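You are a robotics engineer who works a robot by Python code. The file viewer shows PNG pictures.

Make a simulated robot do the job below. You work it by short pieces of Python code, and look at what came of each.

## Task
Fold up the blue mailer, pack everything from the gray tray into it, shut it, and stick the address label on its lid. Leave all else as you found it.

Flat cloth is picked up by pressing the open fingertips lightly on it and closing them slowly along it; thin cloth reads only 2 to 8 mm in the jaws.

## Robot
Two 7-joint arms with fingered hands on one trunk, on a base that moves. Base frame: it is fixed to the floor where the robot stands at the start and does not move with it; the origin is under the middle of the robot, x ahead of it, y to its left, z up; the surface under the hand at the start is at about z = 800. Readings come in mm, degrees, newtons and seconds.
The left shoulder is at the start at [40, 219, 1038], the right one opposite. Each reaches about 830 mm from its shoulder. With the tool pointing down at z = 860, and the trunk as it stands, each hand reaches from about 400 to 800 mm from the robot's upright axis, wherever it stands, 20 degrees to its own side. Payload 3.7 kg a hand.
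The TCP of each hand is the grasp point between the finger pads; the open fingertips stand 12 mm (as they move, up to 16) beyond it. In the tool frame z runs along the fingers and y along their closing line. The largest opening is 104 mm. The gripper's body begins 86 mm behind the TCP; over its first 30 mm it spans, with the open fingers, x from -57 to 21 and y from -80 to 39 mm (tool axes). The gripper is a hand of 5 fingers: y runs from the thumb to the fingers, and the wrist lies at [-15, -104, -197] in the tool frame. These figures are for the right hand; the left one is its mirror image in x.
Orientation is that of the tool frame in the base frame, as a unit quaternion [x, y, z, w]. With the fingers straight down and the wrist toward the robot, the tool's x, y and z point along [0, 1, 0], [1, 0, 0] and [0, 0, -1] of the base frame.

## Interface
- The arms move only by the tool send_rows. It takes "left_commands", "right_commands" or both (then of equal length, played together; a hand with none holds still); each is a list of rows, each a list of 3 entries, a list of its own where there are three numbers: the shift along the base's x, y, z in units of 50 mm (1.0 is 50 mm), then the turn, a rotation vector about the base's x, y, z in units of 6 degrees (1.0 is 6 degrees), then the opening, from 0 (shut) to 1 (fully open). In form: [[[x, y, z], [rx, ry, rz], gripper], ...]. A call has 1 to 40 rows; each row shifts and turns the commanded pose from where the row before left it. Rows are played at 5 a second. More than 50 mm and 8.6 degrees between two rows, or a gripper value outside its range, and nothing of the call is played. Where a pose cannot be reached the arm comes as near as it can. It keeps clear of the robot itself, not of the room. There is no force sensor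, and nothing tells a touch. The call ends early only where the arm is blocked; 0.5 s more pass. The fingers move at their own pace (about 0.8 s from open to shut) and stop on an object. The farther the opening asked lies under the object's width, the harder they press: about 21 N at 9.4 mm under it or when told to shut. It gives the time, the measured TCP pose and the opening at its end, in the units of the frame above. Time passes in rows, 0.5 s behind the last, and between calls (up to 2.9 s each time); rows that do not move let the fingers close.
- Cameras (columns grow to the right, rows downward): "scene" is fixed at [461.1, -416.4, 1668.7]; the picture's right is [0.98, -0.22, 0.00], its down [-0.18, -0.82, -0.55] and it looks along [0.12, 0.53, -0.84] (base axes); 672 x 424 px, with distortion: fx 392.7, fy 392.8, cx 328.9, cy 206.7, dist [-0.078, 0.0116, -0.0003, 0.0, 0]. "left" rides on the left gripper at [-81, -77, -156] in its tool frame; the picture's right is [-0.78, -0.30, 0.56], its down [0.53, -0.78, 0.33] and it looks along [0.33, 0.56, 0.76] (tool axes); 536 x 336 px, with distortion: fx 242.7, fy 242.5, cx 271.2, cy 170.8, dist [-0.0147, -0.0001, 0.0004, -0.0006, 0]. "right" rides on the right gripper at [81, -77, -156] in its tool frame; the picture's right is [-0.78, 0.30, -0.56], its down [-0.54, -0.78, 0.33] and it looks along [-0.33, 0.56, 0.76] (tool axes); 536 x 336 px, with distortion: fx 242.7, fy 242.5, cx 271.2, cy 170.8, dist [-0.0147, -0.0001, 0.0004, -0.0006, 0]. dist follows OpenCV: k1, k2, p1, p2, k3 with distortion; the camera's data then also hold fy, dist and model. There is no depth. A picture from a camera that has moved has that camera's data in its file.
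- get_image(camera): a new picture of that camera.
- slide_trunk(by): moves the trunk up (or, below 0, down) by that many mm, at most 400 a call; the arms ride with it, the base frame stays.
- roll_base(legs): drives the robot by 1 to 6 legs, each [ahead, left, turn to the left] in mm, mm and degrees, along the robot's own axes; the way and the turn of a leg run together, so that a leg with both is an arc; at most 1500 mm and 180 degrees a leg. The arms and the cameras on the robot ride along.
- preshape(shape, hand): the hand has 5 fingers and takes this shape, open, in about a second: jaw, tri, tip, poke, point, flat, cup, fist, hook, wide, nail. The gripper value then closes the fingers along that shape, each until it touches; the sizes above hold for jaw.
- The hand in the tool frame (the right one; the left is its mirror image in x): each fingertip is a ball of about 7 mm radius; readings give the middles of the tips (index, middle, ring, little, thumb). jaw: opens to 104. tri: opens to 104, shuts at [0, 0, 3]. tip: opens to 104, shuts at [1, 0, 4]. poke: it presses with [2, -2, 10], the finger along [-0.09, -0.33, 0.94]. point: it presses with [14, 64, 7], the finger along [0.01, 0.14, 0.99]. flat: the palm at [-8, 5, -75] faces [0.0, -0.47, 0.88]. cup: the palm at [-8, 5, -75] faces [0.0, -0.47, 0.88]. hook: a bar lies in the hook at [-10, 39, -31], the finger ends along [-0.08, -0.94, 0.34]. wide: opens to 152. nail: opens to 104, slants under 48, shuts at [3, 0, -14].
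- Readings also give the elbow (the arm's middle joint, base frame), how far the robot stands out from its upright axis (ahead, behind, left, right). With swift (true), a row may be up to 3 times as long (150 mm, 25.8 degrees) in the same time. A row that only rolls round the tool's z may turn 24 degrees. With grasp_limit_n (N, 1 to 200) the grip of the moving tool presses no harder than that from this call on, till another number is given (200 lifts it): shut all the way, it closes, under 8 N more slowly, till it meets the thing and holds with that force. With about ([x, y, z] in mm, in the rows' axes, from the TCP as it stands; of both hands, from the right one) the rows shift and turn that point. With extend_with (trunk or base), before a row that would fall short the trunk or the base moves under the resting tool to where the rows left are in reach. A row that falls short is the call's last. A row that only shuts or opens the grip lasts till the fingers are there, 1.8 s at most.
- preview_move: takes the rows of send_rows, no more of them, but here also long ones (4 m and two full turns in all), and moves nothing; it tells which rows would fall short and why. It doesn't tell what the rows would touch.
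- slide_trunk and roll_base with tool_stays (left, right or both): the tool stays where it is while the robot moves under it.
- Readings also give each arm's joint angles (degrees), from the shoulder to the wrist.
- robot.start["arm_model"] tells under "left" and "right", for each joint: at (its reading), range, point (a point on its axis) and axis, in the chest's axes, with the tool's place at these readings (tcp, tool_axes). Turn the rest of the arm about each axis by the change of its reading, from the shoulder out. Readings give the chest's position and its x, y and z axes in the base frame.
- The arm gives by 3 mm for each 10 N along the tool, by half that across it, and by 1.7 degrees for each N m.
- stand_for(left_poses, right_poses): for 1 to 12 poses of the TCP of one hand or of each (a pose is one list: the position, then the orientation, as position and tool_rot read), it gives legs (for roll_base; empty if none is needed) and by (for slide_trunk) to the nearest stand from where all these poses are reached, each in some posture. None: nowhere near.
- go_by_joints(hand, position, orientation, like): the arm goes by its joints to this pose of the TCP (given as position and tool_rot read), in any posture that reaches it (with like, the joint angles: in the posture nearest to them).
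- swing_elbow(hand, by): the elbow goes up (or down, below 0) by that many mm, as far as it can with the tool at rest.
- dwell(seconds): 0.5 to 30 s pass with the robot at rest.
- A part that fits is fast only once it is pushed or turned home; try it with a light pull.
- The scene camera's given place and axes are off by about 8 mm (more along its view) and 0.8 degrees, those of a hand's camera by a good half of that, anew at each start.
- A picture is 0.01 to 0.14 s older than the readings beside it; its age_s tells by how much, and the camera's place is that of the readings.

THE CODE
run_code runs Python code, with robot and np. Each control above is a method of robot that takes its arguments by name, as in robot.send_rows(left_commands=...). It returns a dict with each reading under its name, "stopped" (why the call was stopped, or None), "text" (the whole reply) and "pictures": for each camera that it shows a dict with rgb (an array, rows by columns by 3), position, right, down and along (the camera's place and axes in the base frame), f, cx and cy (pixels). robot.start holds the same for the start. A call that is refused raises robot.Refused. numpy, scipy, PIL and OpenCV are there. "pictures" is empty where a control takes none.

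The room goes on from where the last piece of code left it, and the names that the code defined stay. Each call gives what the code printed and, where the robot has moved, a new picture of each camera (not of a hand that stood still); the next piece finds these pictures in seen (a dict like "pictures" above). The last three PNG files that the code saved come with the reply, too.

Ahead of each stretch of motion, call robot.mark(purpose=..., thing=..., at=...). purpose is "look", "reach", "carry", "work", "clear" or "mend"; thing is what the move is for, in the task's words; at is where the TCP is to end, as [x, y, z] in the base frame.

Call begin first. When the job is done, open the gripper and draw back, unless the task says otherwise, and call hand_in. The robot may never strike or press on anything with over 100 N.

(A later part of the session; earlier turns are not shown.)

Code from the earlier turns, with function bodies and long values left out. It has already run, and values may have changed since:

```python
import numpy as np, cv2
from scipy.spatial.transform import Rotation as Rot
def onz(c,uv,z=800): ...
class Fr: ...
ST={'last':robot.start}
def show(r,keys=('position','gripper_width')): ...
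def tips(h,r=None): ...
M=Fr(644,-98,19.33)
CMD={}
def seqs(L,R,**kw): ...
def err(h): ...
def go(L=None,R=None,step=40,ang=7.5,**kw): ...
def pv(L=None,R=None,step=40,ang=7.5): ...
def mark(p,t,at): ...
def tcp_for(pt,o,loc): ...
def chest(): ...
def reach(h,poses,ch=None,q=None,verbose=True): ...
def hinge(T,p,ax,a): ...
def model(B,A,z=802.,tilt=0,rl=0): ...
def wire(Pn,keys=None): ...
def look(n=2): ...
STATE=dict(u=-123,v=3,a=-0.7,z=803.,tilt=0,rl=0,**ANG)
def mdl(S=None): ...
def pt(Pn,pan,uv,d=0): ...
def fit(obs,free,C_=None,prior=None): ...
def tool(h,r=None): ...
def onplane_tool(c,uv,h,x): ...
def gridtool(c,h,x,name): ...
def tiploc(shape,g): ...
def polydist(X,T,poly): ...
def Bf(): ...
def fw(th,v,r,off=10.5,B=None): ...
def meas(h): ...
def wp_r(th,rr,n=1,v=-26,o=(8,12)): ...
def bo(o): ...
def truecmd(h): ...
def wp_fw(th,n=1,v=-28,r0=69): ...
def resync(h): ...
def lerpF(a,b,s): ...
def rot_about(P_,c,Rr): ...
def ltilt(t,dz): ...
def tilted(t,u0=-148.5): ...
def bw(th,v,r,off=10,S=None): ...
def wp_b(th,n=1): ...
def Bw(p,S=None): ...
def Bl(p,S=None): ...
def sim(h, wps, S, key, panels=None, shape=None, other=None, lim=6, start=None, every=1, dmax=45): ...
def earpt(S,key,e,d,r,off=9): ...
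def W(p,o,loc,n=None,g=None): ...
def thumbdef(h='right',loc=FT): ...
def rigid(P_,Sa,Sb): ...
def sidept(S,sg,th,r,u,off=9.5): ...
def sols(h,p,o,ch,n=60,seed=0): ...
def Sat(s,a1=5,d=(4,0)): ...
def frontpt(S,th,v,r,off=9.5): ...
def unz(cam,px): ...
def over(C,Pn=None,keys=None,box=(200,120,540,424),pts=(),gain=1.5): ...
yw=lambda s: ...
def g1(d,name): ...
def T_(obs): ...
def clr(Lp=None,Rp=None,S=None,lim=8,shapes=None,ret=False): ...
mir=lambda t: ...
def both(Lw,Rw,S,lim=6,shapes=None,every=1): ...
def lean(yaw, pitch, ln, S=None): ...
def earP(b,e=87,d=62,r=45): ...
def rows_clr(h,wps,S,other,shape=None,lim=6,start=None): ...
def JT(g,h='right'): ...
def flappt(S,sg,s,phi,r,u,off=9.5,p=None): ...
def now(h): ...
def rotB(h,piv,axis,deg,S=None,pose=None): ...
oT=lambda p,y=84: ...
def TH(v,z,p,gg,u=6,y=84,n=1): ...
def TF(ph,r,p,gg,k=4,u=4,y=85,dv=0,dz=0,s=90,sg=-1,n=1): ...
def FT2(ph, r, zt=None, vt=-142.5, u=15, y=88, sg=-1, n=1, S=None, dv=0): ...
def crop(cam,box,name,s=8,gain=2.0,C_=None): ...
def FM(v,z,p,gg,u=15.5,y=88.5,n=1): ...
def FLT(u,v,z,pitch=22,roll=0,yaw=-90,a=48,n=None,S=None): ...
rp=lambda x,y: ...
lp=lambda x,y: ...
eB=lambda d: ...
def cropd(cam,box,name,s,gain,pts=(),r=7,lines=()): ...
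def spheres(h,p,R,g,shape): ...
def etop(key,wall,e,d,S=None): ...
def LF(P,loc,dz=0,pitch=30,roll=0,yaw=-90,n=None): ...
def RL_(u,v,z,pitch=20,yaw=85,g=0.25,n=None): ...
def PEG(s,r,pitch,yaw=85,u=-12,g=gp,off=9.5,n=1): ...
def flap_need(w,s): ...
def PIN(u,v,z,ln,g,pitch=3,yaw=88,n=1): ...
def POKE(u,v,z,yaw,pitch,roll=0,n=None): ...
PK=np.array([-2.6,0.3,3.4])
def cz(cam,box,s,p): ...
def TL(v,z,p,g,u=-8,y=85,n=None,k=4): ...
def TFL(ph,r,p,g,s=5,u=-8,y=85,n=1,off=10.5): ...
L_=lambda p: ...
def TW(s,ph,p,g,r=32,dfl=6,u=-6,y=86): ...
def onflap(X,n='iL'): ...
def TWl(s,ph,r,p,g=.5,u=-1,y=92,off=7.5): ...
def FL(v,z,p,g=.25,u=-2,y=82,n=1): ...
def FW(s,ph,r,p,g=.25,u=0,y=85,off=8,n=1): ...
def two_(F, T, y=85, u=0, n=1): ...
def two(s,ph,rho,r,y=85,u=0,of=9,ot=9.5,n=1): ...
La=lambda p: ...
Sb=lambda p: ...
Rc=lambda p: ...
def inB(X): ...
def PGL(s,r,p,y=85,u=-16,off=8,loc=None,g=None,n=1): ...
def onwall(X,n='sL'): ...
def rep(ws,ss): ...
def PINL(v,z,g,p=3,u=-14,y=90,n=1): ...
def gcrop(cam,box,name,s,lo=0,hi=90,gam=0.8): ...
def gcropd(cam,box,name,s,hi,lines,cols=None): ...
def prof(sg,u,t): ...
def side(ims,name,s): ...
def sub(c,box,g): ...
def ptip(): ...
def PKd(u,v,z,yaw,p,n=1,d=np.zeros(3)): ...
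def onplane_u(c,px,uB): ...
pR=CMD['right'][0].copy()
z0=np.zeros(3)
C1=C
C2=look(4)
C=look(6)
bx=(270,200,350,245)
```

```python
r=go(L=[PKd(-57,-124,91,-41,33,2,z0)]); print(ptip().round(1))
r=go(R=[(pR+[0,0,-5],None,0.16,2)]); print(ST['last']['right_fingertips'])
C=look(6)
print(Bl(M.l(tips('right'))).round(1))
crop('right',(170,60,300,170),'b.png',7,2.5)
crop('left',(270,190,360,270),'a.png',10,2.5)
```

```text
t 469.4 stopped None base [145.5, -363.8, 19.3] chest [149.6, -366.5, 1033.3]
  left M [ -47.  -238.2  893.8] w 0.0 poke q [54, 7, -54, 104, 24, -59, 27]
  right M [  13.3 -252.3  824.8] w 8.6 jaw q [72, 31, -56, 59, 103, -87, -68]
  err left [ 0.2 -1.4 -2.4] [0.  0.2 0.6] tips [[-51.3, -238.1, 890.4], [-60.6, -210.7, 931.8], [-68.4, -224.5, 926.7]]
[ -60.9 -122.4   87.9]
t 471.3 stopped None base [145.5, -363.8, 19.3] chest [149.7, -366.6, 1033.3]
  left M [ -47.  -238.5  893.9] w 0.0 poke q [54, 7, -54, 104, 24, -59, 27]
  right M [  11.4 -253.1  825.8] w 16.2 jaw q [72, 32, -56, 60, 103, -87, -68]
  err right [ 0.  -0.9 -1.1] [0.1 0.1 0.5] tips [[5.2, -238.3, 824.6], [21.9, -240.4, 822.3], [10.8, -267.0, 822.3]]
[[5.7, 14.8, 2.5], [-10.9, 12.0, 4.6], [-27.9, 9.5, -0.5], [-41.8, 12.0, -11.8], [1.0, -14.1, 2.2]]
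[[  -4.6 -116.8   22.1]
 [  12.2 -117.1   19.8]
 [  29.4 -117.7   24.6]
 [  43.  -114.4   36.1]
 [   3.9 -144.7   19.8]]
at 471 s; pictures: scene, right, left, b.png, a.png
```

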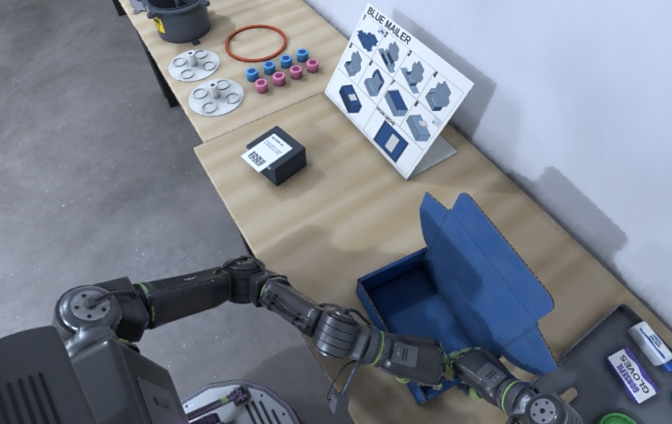

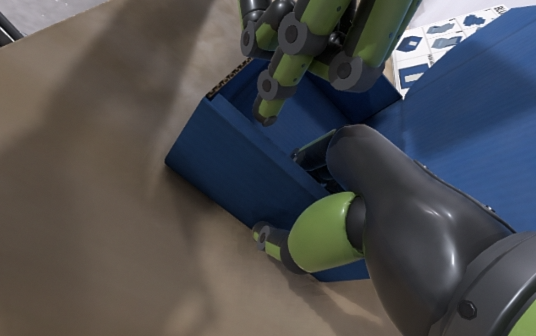

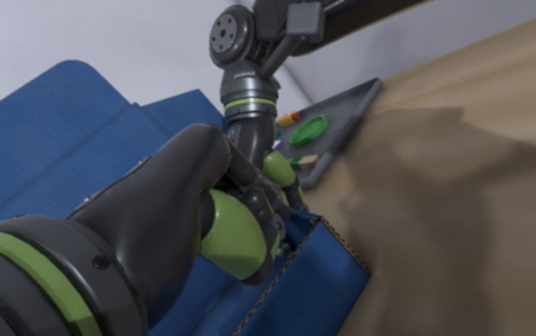

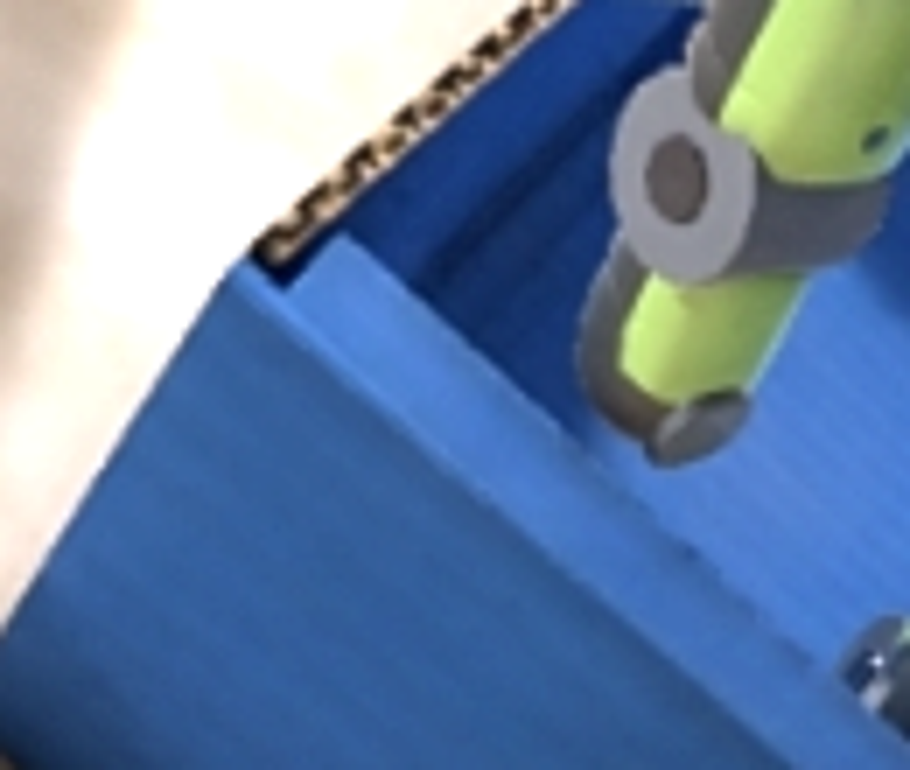

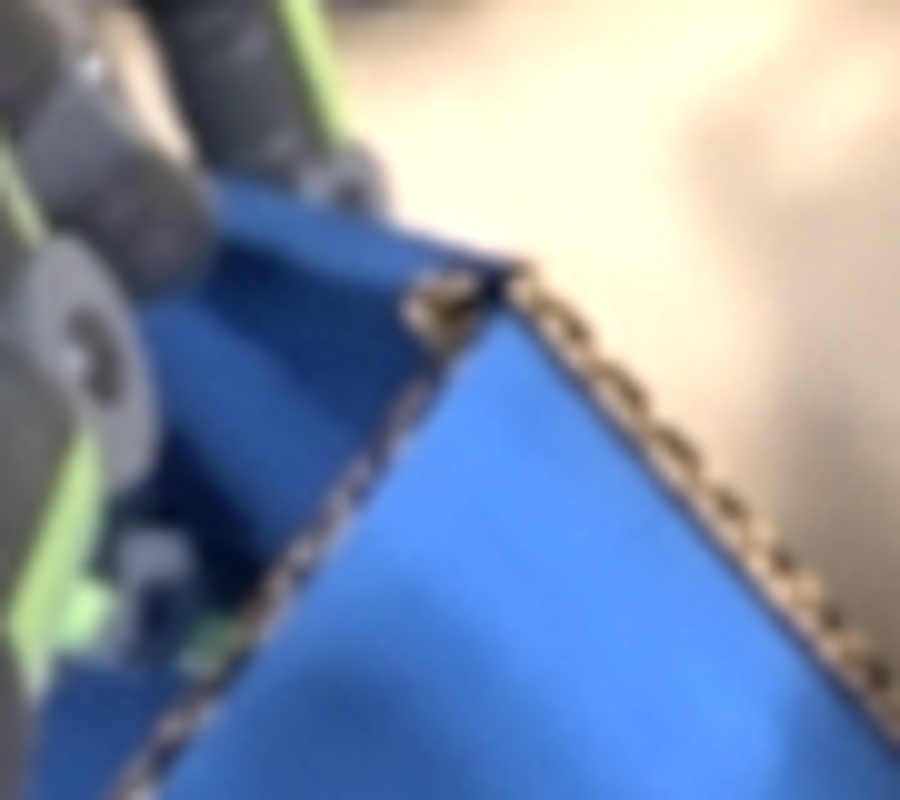

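```python
def onzB(c,px,zB): return Bl(M.l(onz(c,px,802.5+zB)))
for nm,c,o,pts in (('before',C1['right'],(185,70),[(222,152),(420,315)]),('now',C['right'],(170,60),[(345,232),(585,440),(850,672)])):
    print(nm,[onzB(c,(o[0]+p[0]/7,o[1]+p[1]/7),81).round(1).tolist() for p in pts])
print(ptip())
```

```text
before [[-79.2, -130.9, 81.0], [-60.7, -129.5, 81.0]]
now [[-79.5, -132.3, 81.0], [-56.3, -131.5, 81.0], [-27.9, -130.8, 81.0]]
[ -57.17118656 -125.09422248   88.53038095]
at 471 s; pictures: none, as the robot has not moved
```

```python
def ptip2():
    r=ST['last']; Rt=Rot.from_quat(r['left_tool_rot']).as_matrix(); return Bl(M.l(np.array(r['left_position'])+Rt@PK))
print(ptip2(), ST['last']['left_fingertips'])
t=ptip2()
cropd('right',(170,60,300,170),'b.png',7,2.5,[Bw(t),Bw(t-[0,0,7])],3,[[Bw([-82,v,81]),Bw([-20,v,81])] for v in (-126,-131,-136)])
cropd('left',(270,180,360,260),'a.png',10,2.5,[Bw(t),Bw(t-[0,0,7])],3,[[Bw([-82,v,81]),Bw([-20,v,81])] for v in (-126,-131,-136)])
```

```text
[ -56.60003106 -125.71098285   88.71310489] [[-2.5, -0.5, 3.1], [9.0, -3.9, -47.8], [25.1, -7.6, -54.9], [36.4, -9.6, -62.2], [-6.1, -2.9, -41.0]]
at 471 s; pictures: b.png, a.png
```

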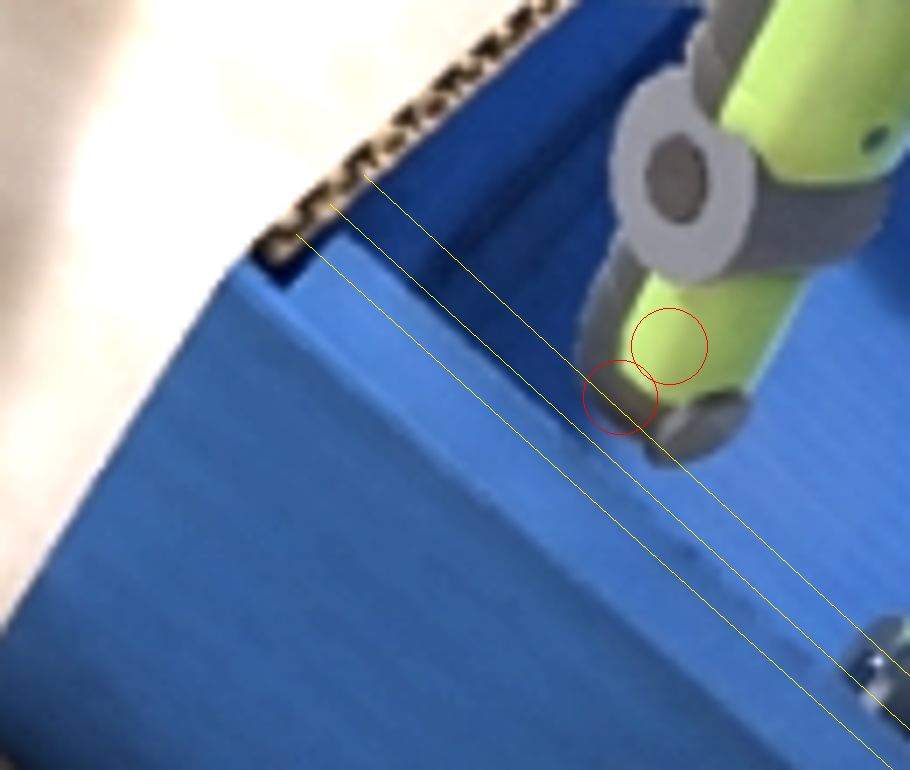

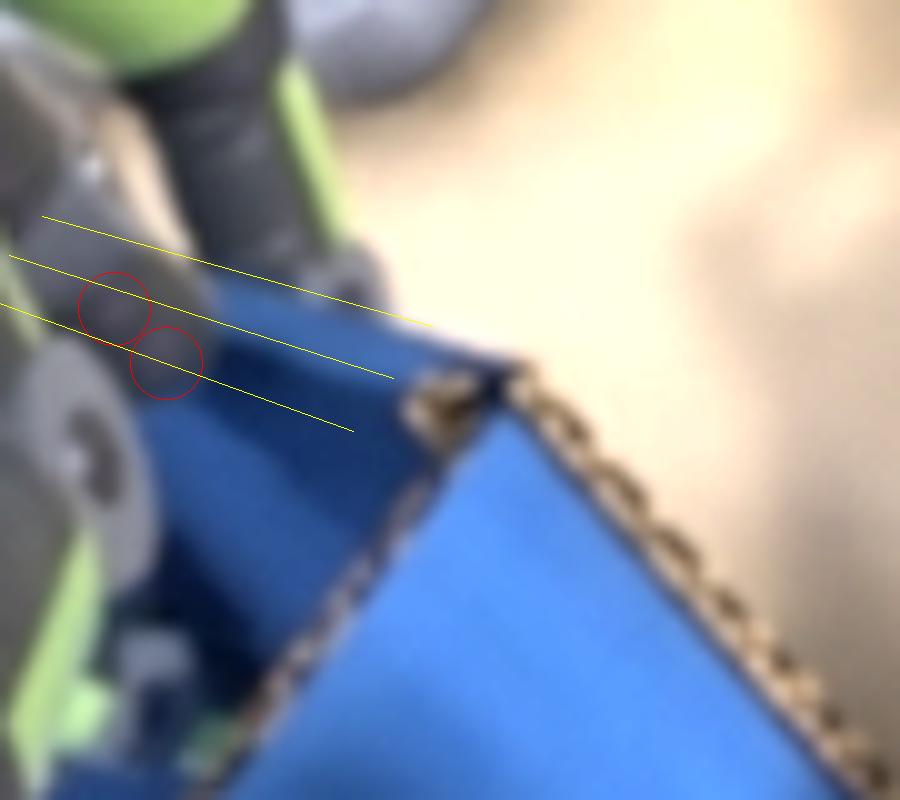

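```python
r=go(L=[PKd(-57,-130.3,94,-41,33,1,z0),PKd(-57,-130.3,90,-41,33,1,z0)]); print(ptip2().round(1))
r=go(L=[PKd(-57,-130.3,84,-41,33,1,z0),PKd(-57,-130.3,79,-41,33,1,z0)]); print(ptip2().round(1),ptip().round(1))
C=look(6); C1=C
t=ptip()
cropd('right',(170,60,300,170),'b.png',7,2.5,[Bw(t),Bw(t-[0,0,7])],3,[[Bw([-82,v,80]),Bw([-20,v,80])] for v in (-126,-131,-136)])
cropd('left',(270,180,360,260),'a.png',10,2.5,[Bw(t),Bw(t-[0,0,7])],3,[[Bw([-82,v,80]),Bw([-20,v,80])] for v in (-126,-131,-136)])
```

```text
t 472.2 stopped None base [145.5, -363.7, 19.3] chest [149.6, -366.4, 1033.3]
  left M [ -47.9 -242.2  895.5] w 0.0 poke q [54, 6, -54, 103, 24, -59, 28]
  right M [  12.1 -252.   826.9] w 14.8 jaw q [72, 32, -56, 60, 103, -87, -68]
  err left [-0.   0.8  0.3] [0.1 0.2 0.6] tips [[-48.8, -244.8, 892.6], [-61.5, -214.9, 933.6], [-69.3, -228.6, 928.4]]
[ -57.1 -129.5   90.3]
t 472.9 stopped None base [145.5, -363.7, 19.3] chest [149.6, -365.6, 1035.2]
  left M [ -48.6 -243.3  889.9] w 0.0 poke q [53, 6, -55, 103, 23, -58, 28]
  right M [  11.6 -251.7  827.1] w 12.7 jaw q [72, 32, -56, 60, 103, -87, -68]
  err left [-0.7 -0.3  5.7] [-0.4 -0.2  0.6] tips [[-48.6, -245.6, 888.3], [-62.4, -215.6, 927.6], [-70.2, -229.4, 922.5]]
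[ -57.7 -130.7   84.7] [ -57.4 -129.6   85.8]
at 473 s; pictures: scene, right, left, b.png, a.png
```

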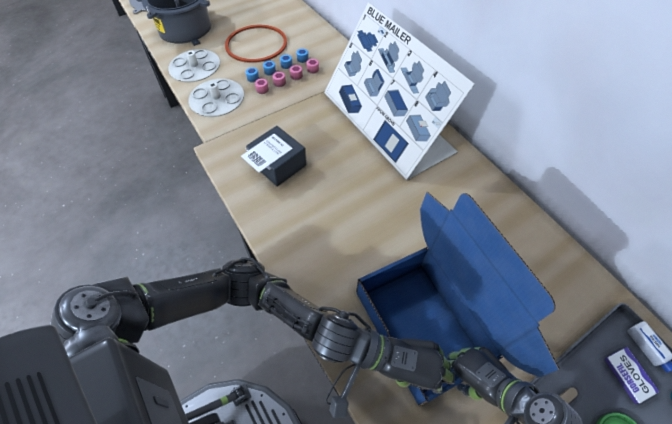

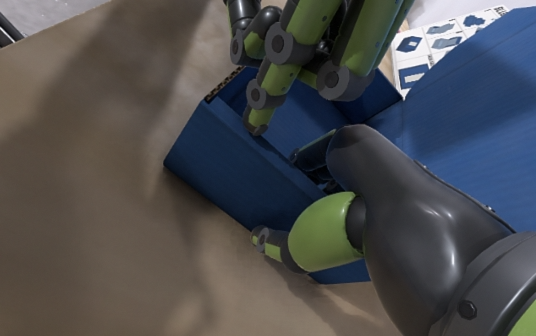

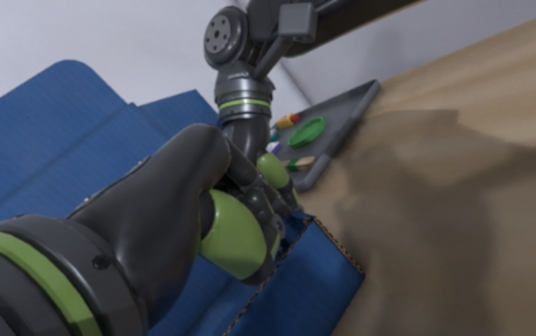

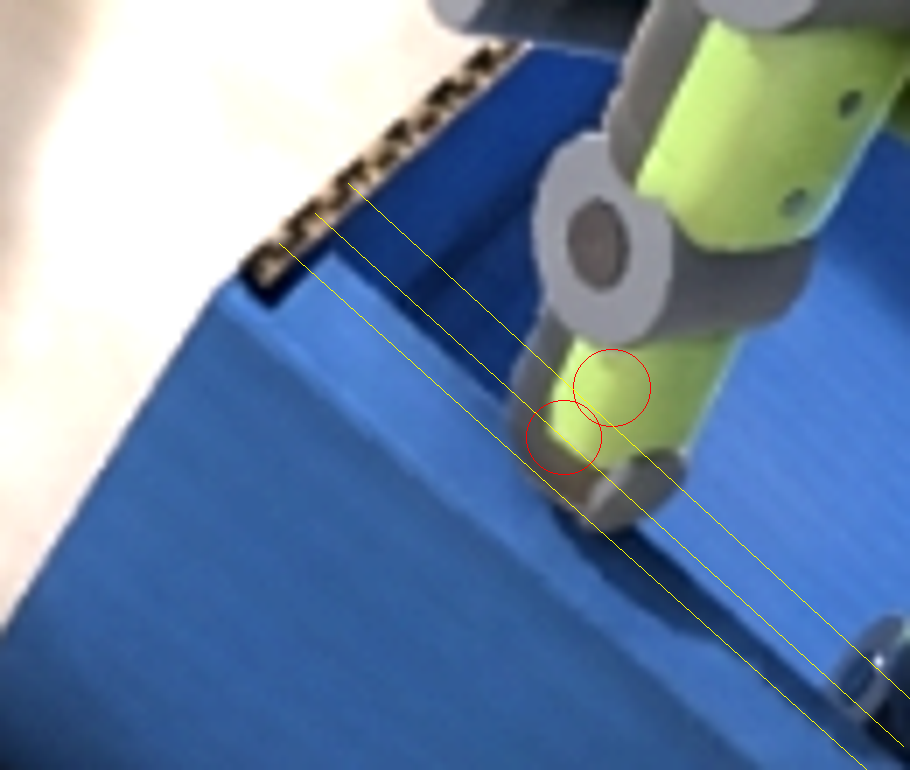

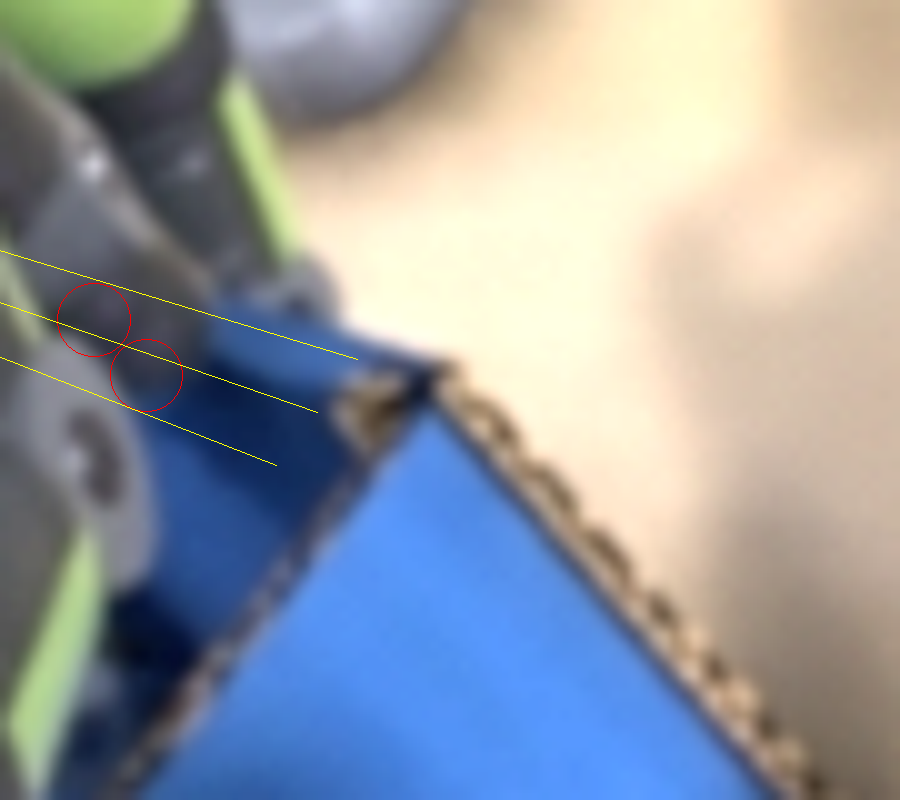

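```python
print(ST['last']['right_fingertips'])
r=go(L=[PKd(-57,-130.8,76,-41,33,1,z0)]); print(ptip2().round(1),ptip().round(1),ST['last']['right_fingertips'])
r=go(R=[(None,None,0.0,1),(None,None,0.0,2)],grasp_limit_n=7); print(ptip2().round(1),ptip().round(1),ST['last']['right_fingertips'])
C=look(6)
bx=(185,70,285,130)
side([sub(C1['right'],bx,2.5),sub(C['right'],bx,2.5)],'b.png',7)
bx=(270,200,350,245)
side([sub(C1['left'],bx,2.5),sub(C['left'],bx,2.5)],'a.png',10)
```

```text
[[5.5, 16.5, 3.9], [-10.9, 12.0, 4.6], [-28.7, 9.2, -0.1], [-43.5, 11.5, -12.4], [0.7, -16.5, 4.0]]
t 473.4 stopped None base [145.5, -363.7, 19.3] chest [149.2, -365.7, 1035.2]
  left M [ -49.2 -243.2  890.5] w 0.0 poke q [52, 6, -55, 103, 23, -58, 28]
  right M [  11.6 -251.7  827.2] w 12.6 jaw q [72, 32, -56, 59, 103, -87, -68]
  err left [-1.3  0.3  9.3] [-0.6 -0.4  0.5] tips [[-49.2, -245.5, 889.0], [-63.1, -215.4, 928.1], [-70.9, -229.1, 923.0]]
[ -58.3 -130.7   85.3] [ -58.  -129.6   86.5] [[5.5, 16.5, 3.9], [-10.9, 12.0, 4.6], [-28.7, 9.2, -0.1], [-43.5, 11.5, -12.4], [0.7, -16.5, 4.0]]
t 474.4 stopped None base [145.5, -363.8, 19.3] chest [149.1, -365.6, 1035.0]
  left M [ -49.  -243.6  890. ] w 0.0 poke q [52, 6, -55, 103, 23, -58, 28]
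  right M [  11.5 -254.2  825. ] w 12.8 jaw q [72, 32, -56, 59, 103, -87, -68]
  err right [ 0.2 -2.  -1.9] [0.1 0.3 0.5] tips [[5.2, -243.3, 823.0], [21.4, -244.0, 821.5], [12.0, -268.2, 821.4]]
[ -58.  -131.    84.8] [ -57.8 -130.    86. ] [[5.9, 10.9, 3.0], [-10.2, 9.6, 4.3], [-27.9, 7.7, -0.8], [-42.4, 9.3, -11.7], [-0.1, -14.2, 2.4]]
at 474 s; pictures: scene, b.png, a.png
```

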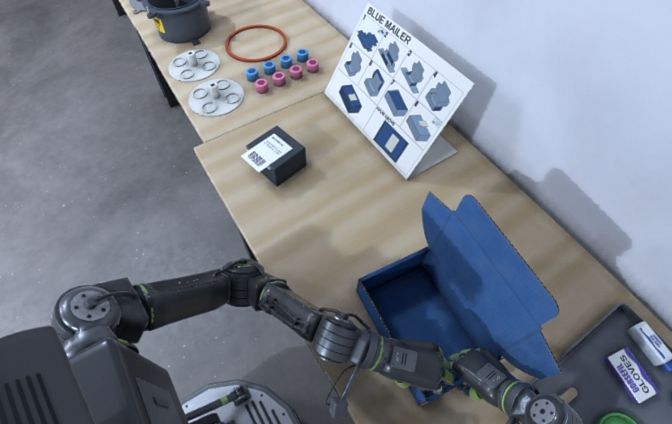

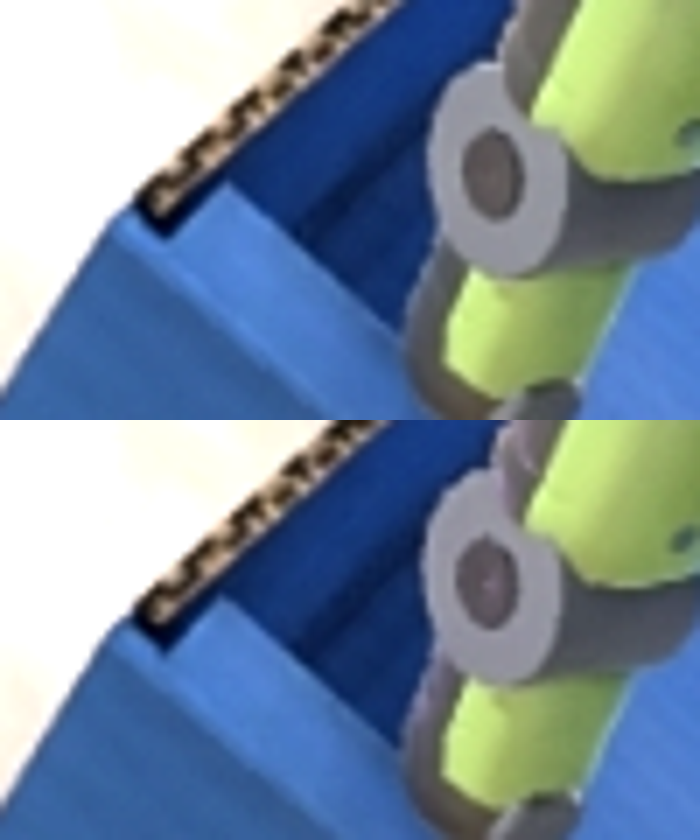

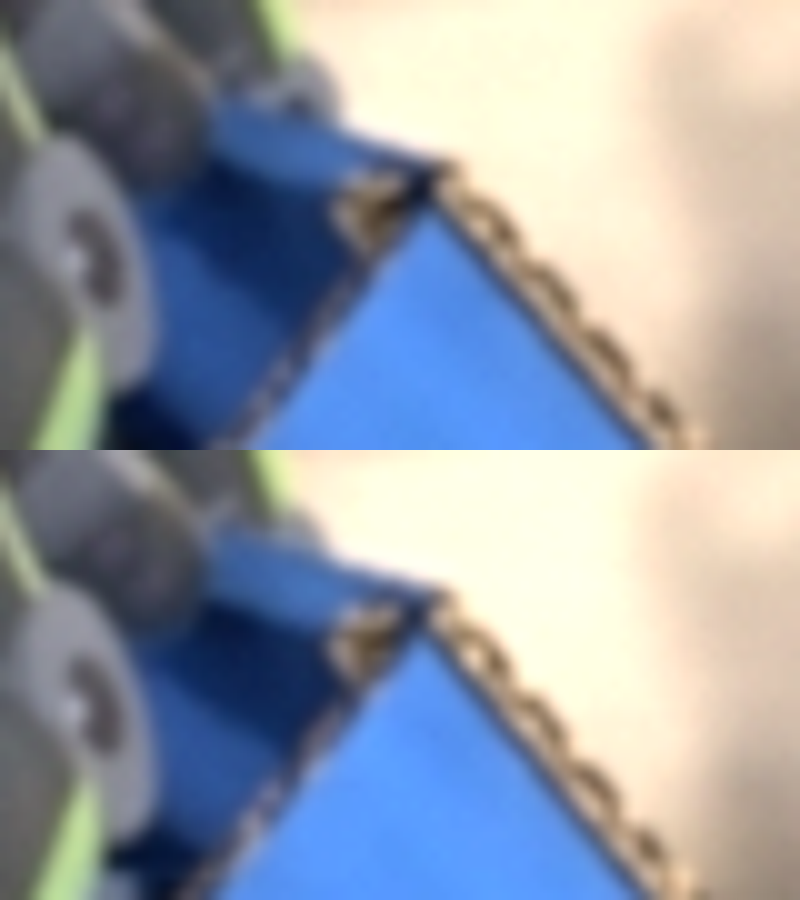

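```python
r=go(R=[(pR+[0,-2.5,-6],None,0.2,1),(None,None,0.0,1),(None,None,0.0,1)],grasp_limit_n=14); print(ptip2().round(1),ptip().round(1),ST['last']['right_fingertips'])
C=look(6)
bx=(185,70,285,130)
side([sub(C1['right'],bx,2.5),sub(C['right'],bx,2.5)],'b.png',7)
bx=(270,200,350,245)
side([sub(C1['left'],bx,2.5),sub(C['left'],bx,2.5)],'a.png',10)
```

```text
t 475.6 stopped None base [145.5, -363.7, 19.3] chest [149.0, -365.4, 1035.1]
  left M [ -49.8 -244.9  889.1] w 0.0 poke q [52, 6, -55, 103, 23, -58, 28]
  right M [  12.3 -255.8  824.5] w 8.9 jaw q [72, 32, -56, 59, 103, -87, -68]
  err right [ 1.  -1.1 -1.4] [0.  0.2 0.6] tips [[6.0, -245.0, 823.9], [23.3, -247.2, 821.9], [12.4, -266.9, 822.3]]
[ -58.7 -132.4   83.9] [ -58.4 -131.3   85.1] [[6.0, 10.9, 1.6], [-11.3, 8.0, 3.3], [-26.7, 5.7, 1.0], [-43.3, 8.2, -12.3], [0.3, -11.2, 1.2]]
at 476 s; pictures: scene, right, b.png, a.png
```

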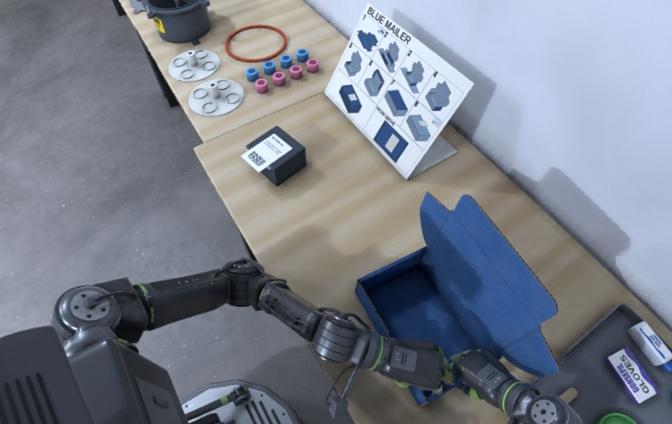

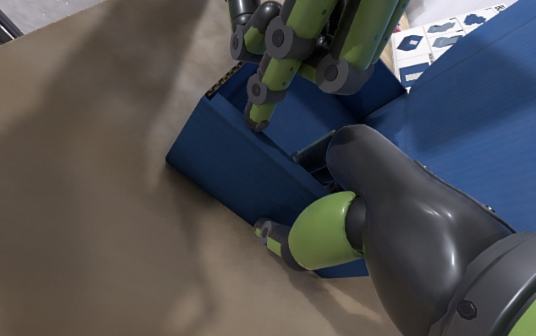

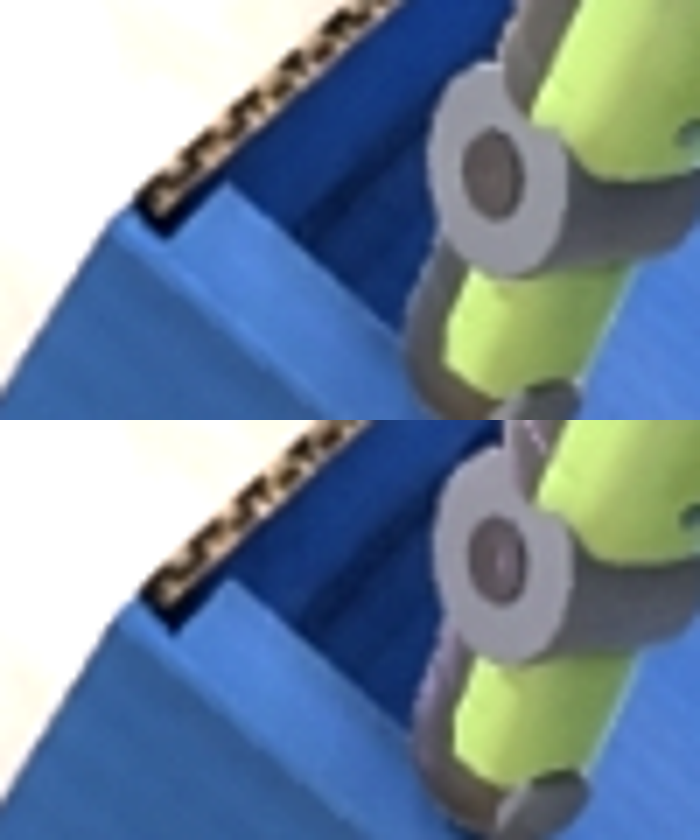

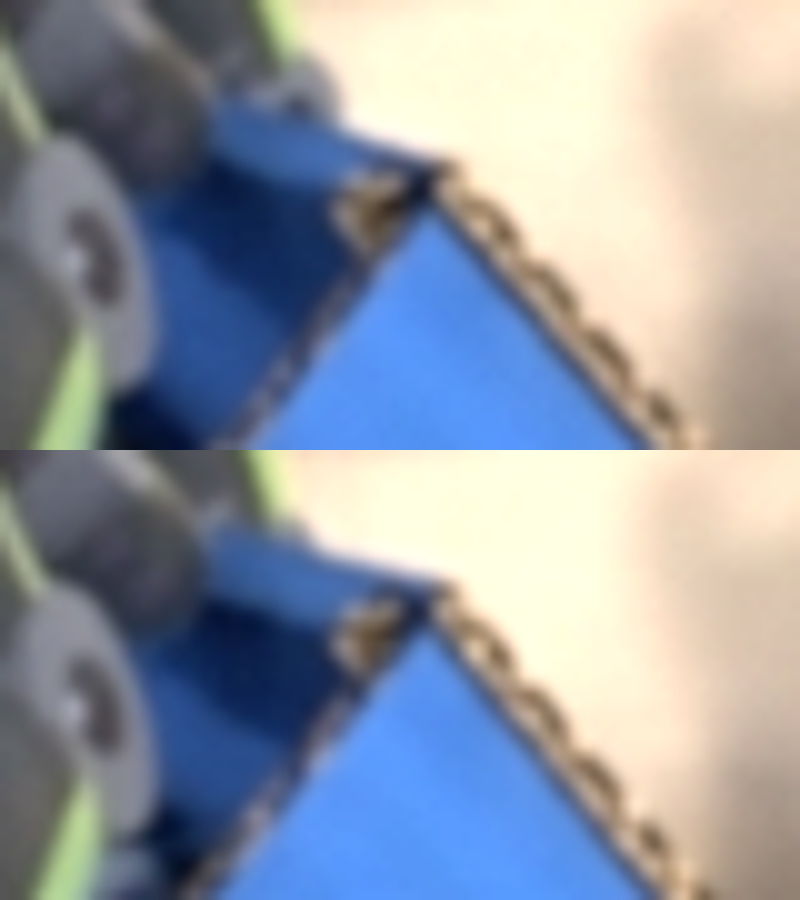

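```python
C2=C
r=go(R=[(None,None,0.2,1)],grasp_limit_n=14); print(ptip2().round(1),ptip().round(1),ST['last']['right_fingertips'])
r=go(L=[PKd(-57,-131,71,-41,33,2,z0)]); print(ptip2().round(1),ptip().round(1),ST['last']['right_fingertips'])
C=look(6)
bx=(185,70,285,130)
side([sub(C2['right'],bx,2.5),sub(C['right'],bx,2.5)],'b.png',7)
bx=(270,200,350,245)
side([sub(C2['left'],bx,2.5),sub(C['left'],bx,2.5)],'a.png',10)
```

```text
t 477.7 stopped None base [145.4, -363.8, 19.3] chest [148.9, -365.2, 1035.0]
  left M [ -49.6 -244.8  888.5] w 0.0 poke q [52, 6, -55, 103, 23, -58, 28]
  right M [  12.1 -255.7  825.2] w 20.2 jaw q [72, 31, -56, 58, 103, -88, -68]
  err right [ 0.8 -1.  -0.7] [0.2 0.3 0.6] tips [[5.6, -239.1, 822.5], [22.7, -237.2, 822.5], [13.4, -273.9, 820.5]]
[ -58.5 -132.3   83.3] [ -55.5 -133.1   85. ] [[6.0, 16.5, 4.2], [-11.2, 17.9, 4.3], [-26.5, 18.1, -0.2], [-42.3, 20.8, -12.4], [-0.7, -18.5, 3.0]]
t 478.4 stopped None base [145.4, -363.8, 19.3] chest [147.3, -366.0, 1033.5]
  left M [ -51.4 -244.6  885.5] w 0.0 poke q [52, 6, -55, 103, 22, -57, 28]
  right M [  10.8 -253.8  826.6] w 20.5 jaw q [72, 31, -56, 58, 103, -88, -68]
  err left [-3.4 -0.9  9.3] [-1.  -0.6  0.3] tips [[-48.5, -250.8, 885.2], [-65.3, -216.4, 922.8], [-73.1, -230.2, 917.8]]
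[ -60.3 -132.3   80.4] [ -56.7 -134.8   82.7] [[5.4, 18.1, 3.7], [-11.2, 17.9, 4.3], [-26.5, 18.1, -0.2], [-42.3, 20.8, -12.4], [-0.7, -18.5, 3.0]]
at 478 s; pictures: scene, right, b.png, a.png
```

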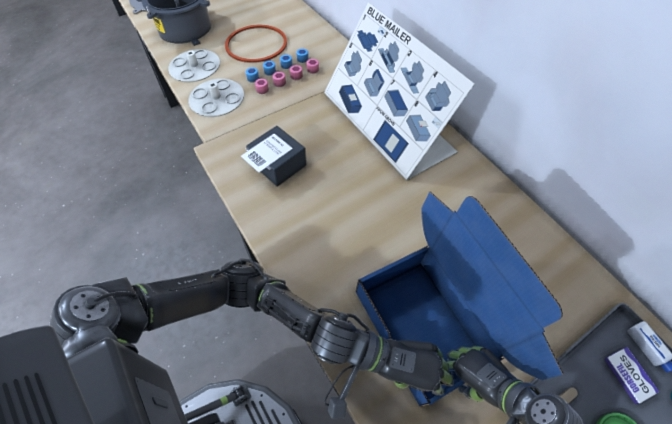

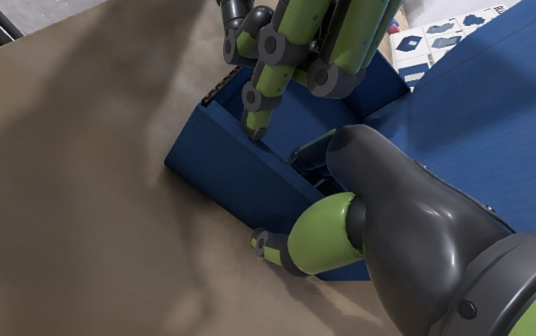

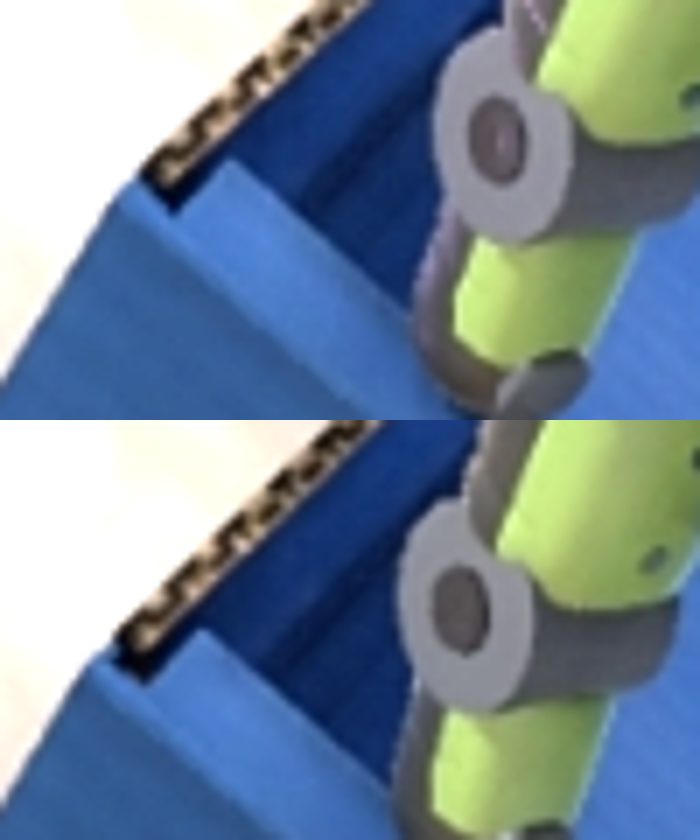

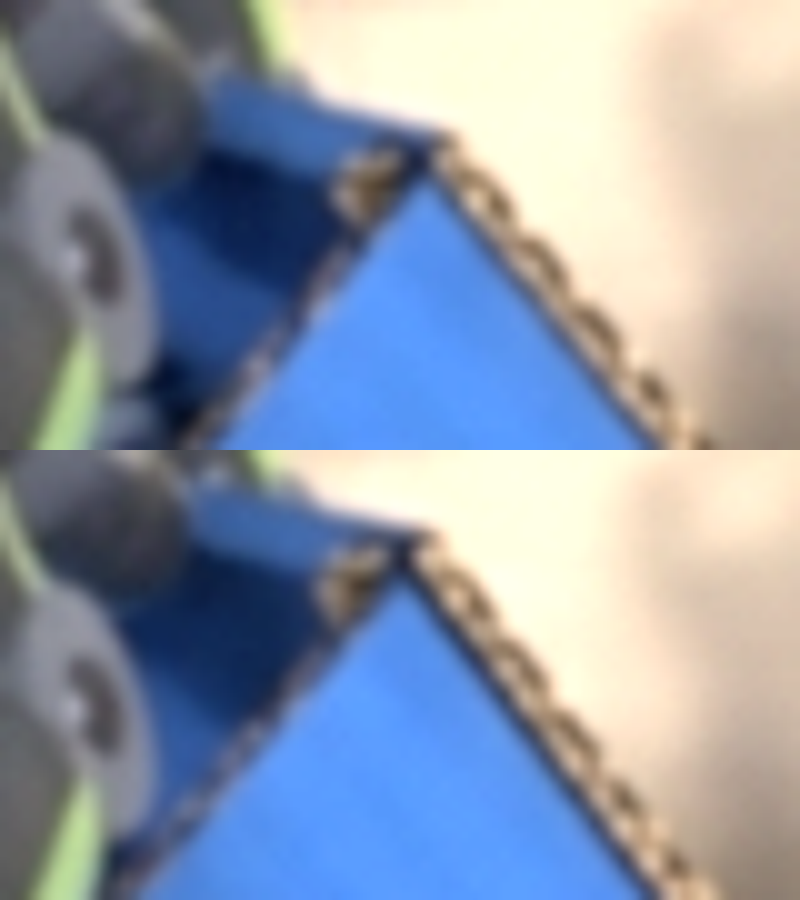

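```python
r=robot.dwell(seconds=3); show(r); print(ptip().round(1))
Lw=[POKE(-58,-129,100,-42,32,n=2),POKE(-45,70,128,-76,12,n=5)]
rows_clr('left',Lw,STATE,None,'poke')
mark('clear','blue mailer: right spine',Lw[-1][0])
r=go(L=Lw,step=48); print(ptip().round(1), ST['last']['right_fingertips'])
C=look(6); over(C,box=(240,120,580,424))
crop('left',(220,40,380,180),'a.png',7,3)
```

```text
t 481.4 stopped None base [145.5, -363.7, 19.3] chest [148.3, -365.1, 1034.2]
  left M [ -49.2 -243.1  888.7] w 0.0 poke q [52, 6, -55, 103, 22, -57, 28]
  right M [  11.3 -253.9  826.1] w 19.7 jaw q [72, 31, -56, 58, 103, -88, -68]
[ -55.7 -132.2   85.2]
0 LR 16 ringP/palm | l:sR index2 | l:iR index3
1 LR 27 ringP/palm
2 LR 29 index/palm
3 
4 
5 
6 
t 483.9 stopped None base [145.5, -363.7, 19.3] chest [149.9, -364.5, 1034.2]
  left M [-13.6 -45.7 933.3] w 0.0 poke q [73, 24, -46, 77, 94, -82, -36]
  right M [  12.7 -255.8  823.8] w 17.6 jaw q [72, 32, -55, 59, 103, -87, -68]
  err left [-0.6  1.3 -0.5] [0.1 0.  0.6] tips [[-16.7, -46.8, 930.2], [-6.7, -30.8, 979.3], [-21.3, -35.4, 972.8]]
[-46.4  71.4 127.7] [[6.3, 15.9, 4.1], [-10.5, 14.9, 3.5], [-26.2, 12.1, 1.2], [-42.3, 13.8, -12.3], [-0.2, -15.9, 2.3]]
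at 484 s; pictures: scene, right, left, b.png, c.png, a.png
```

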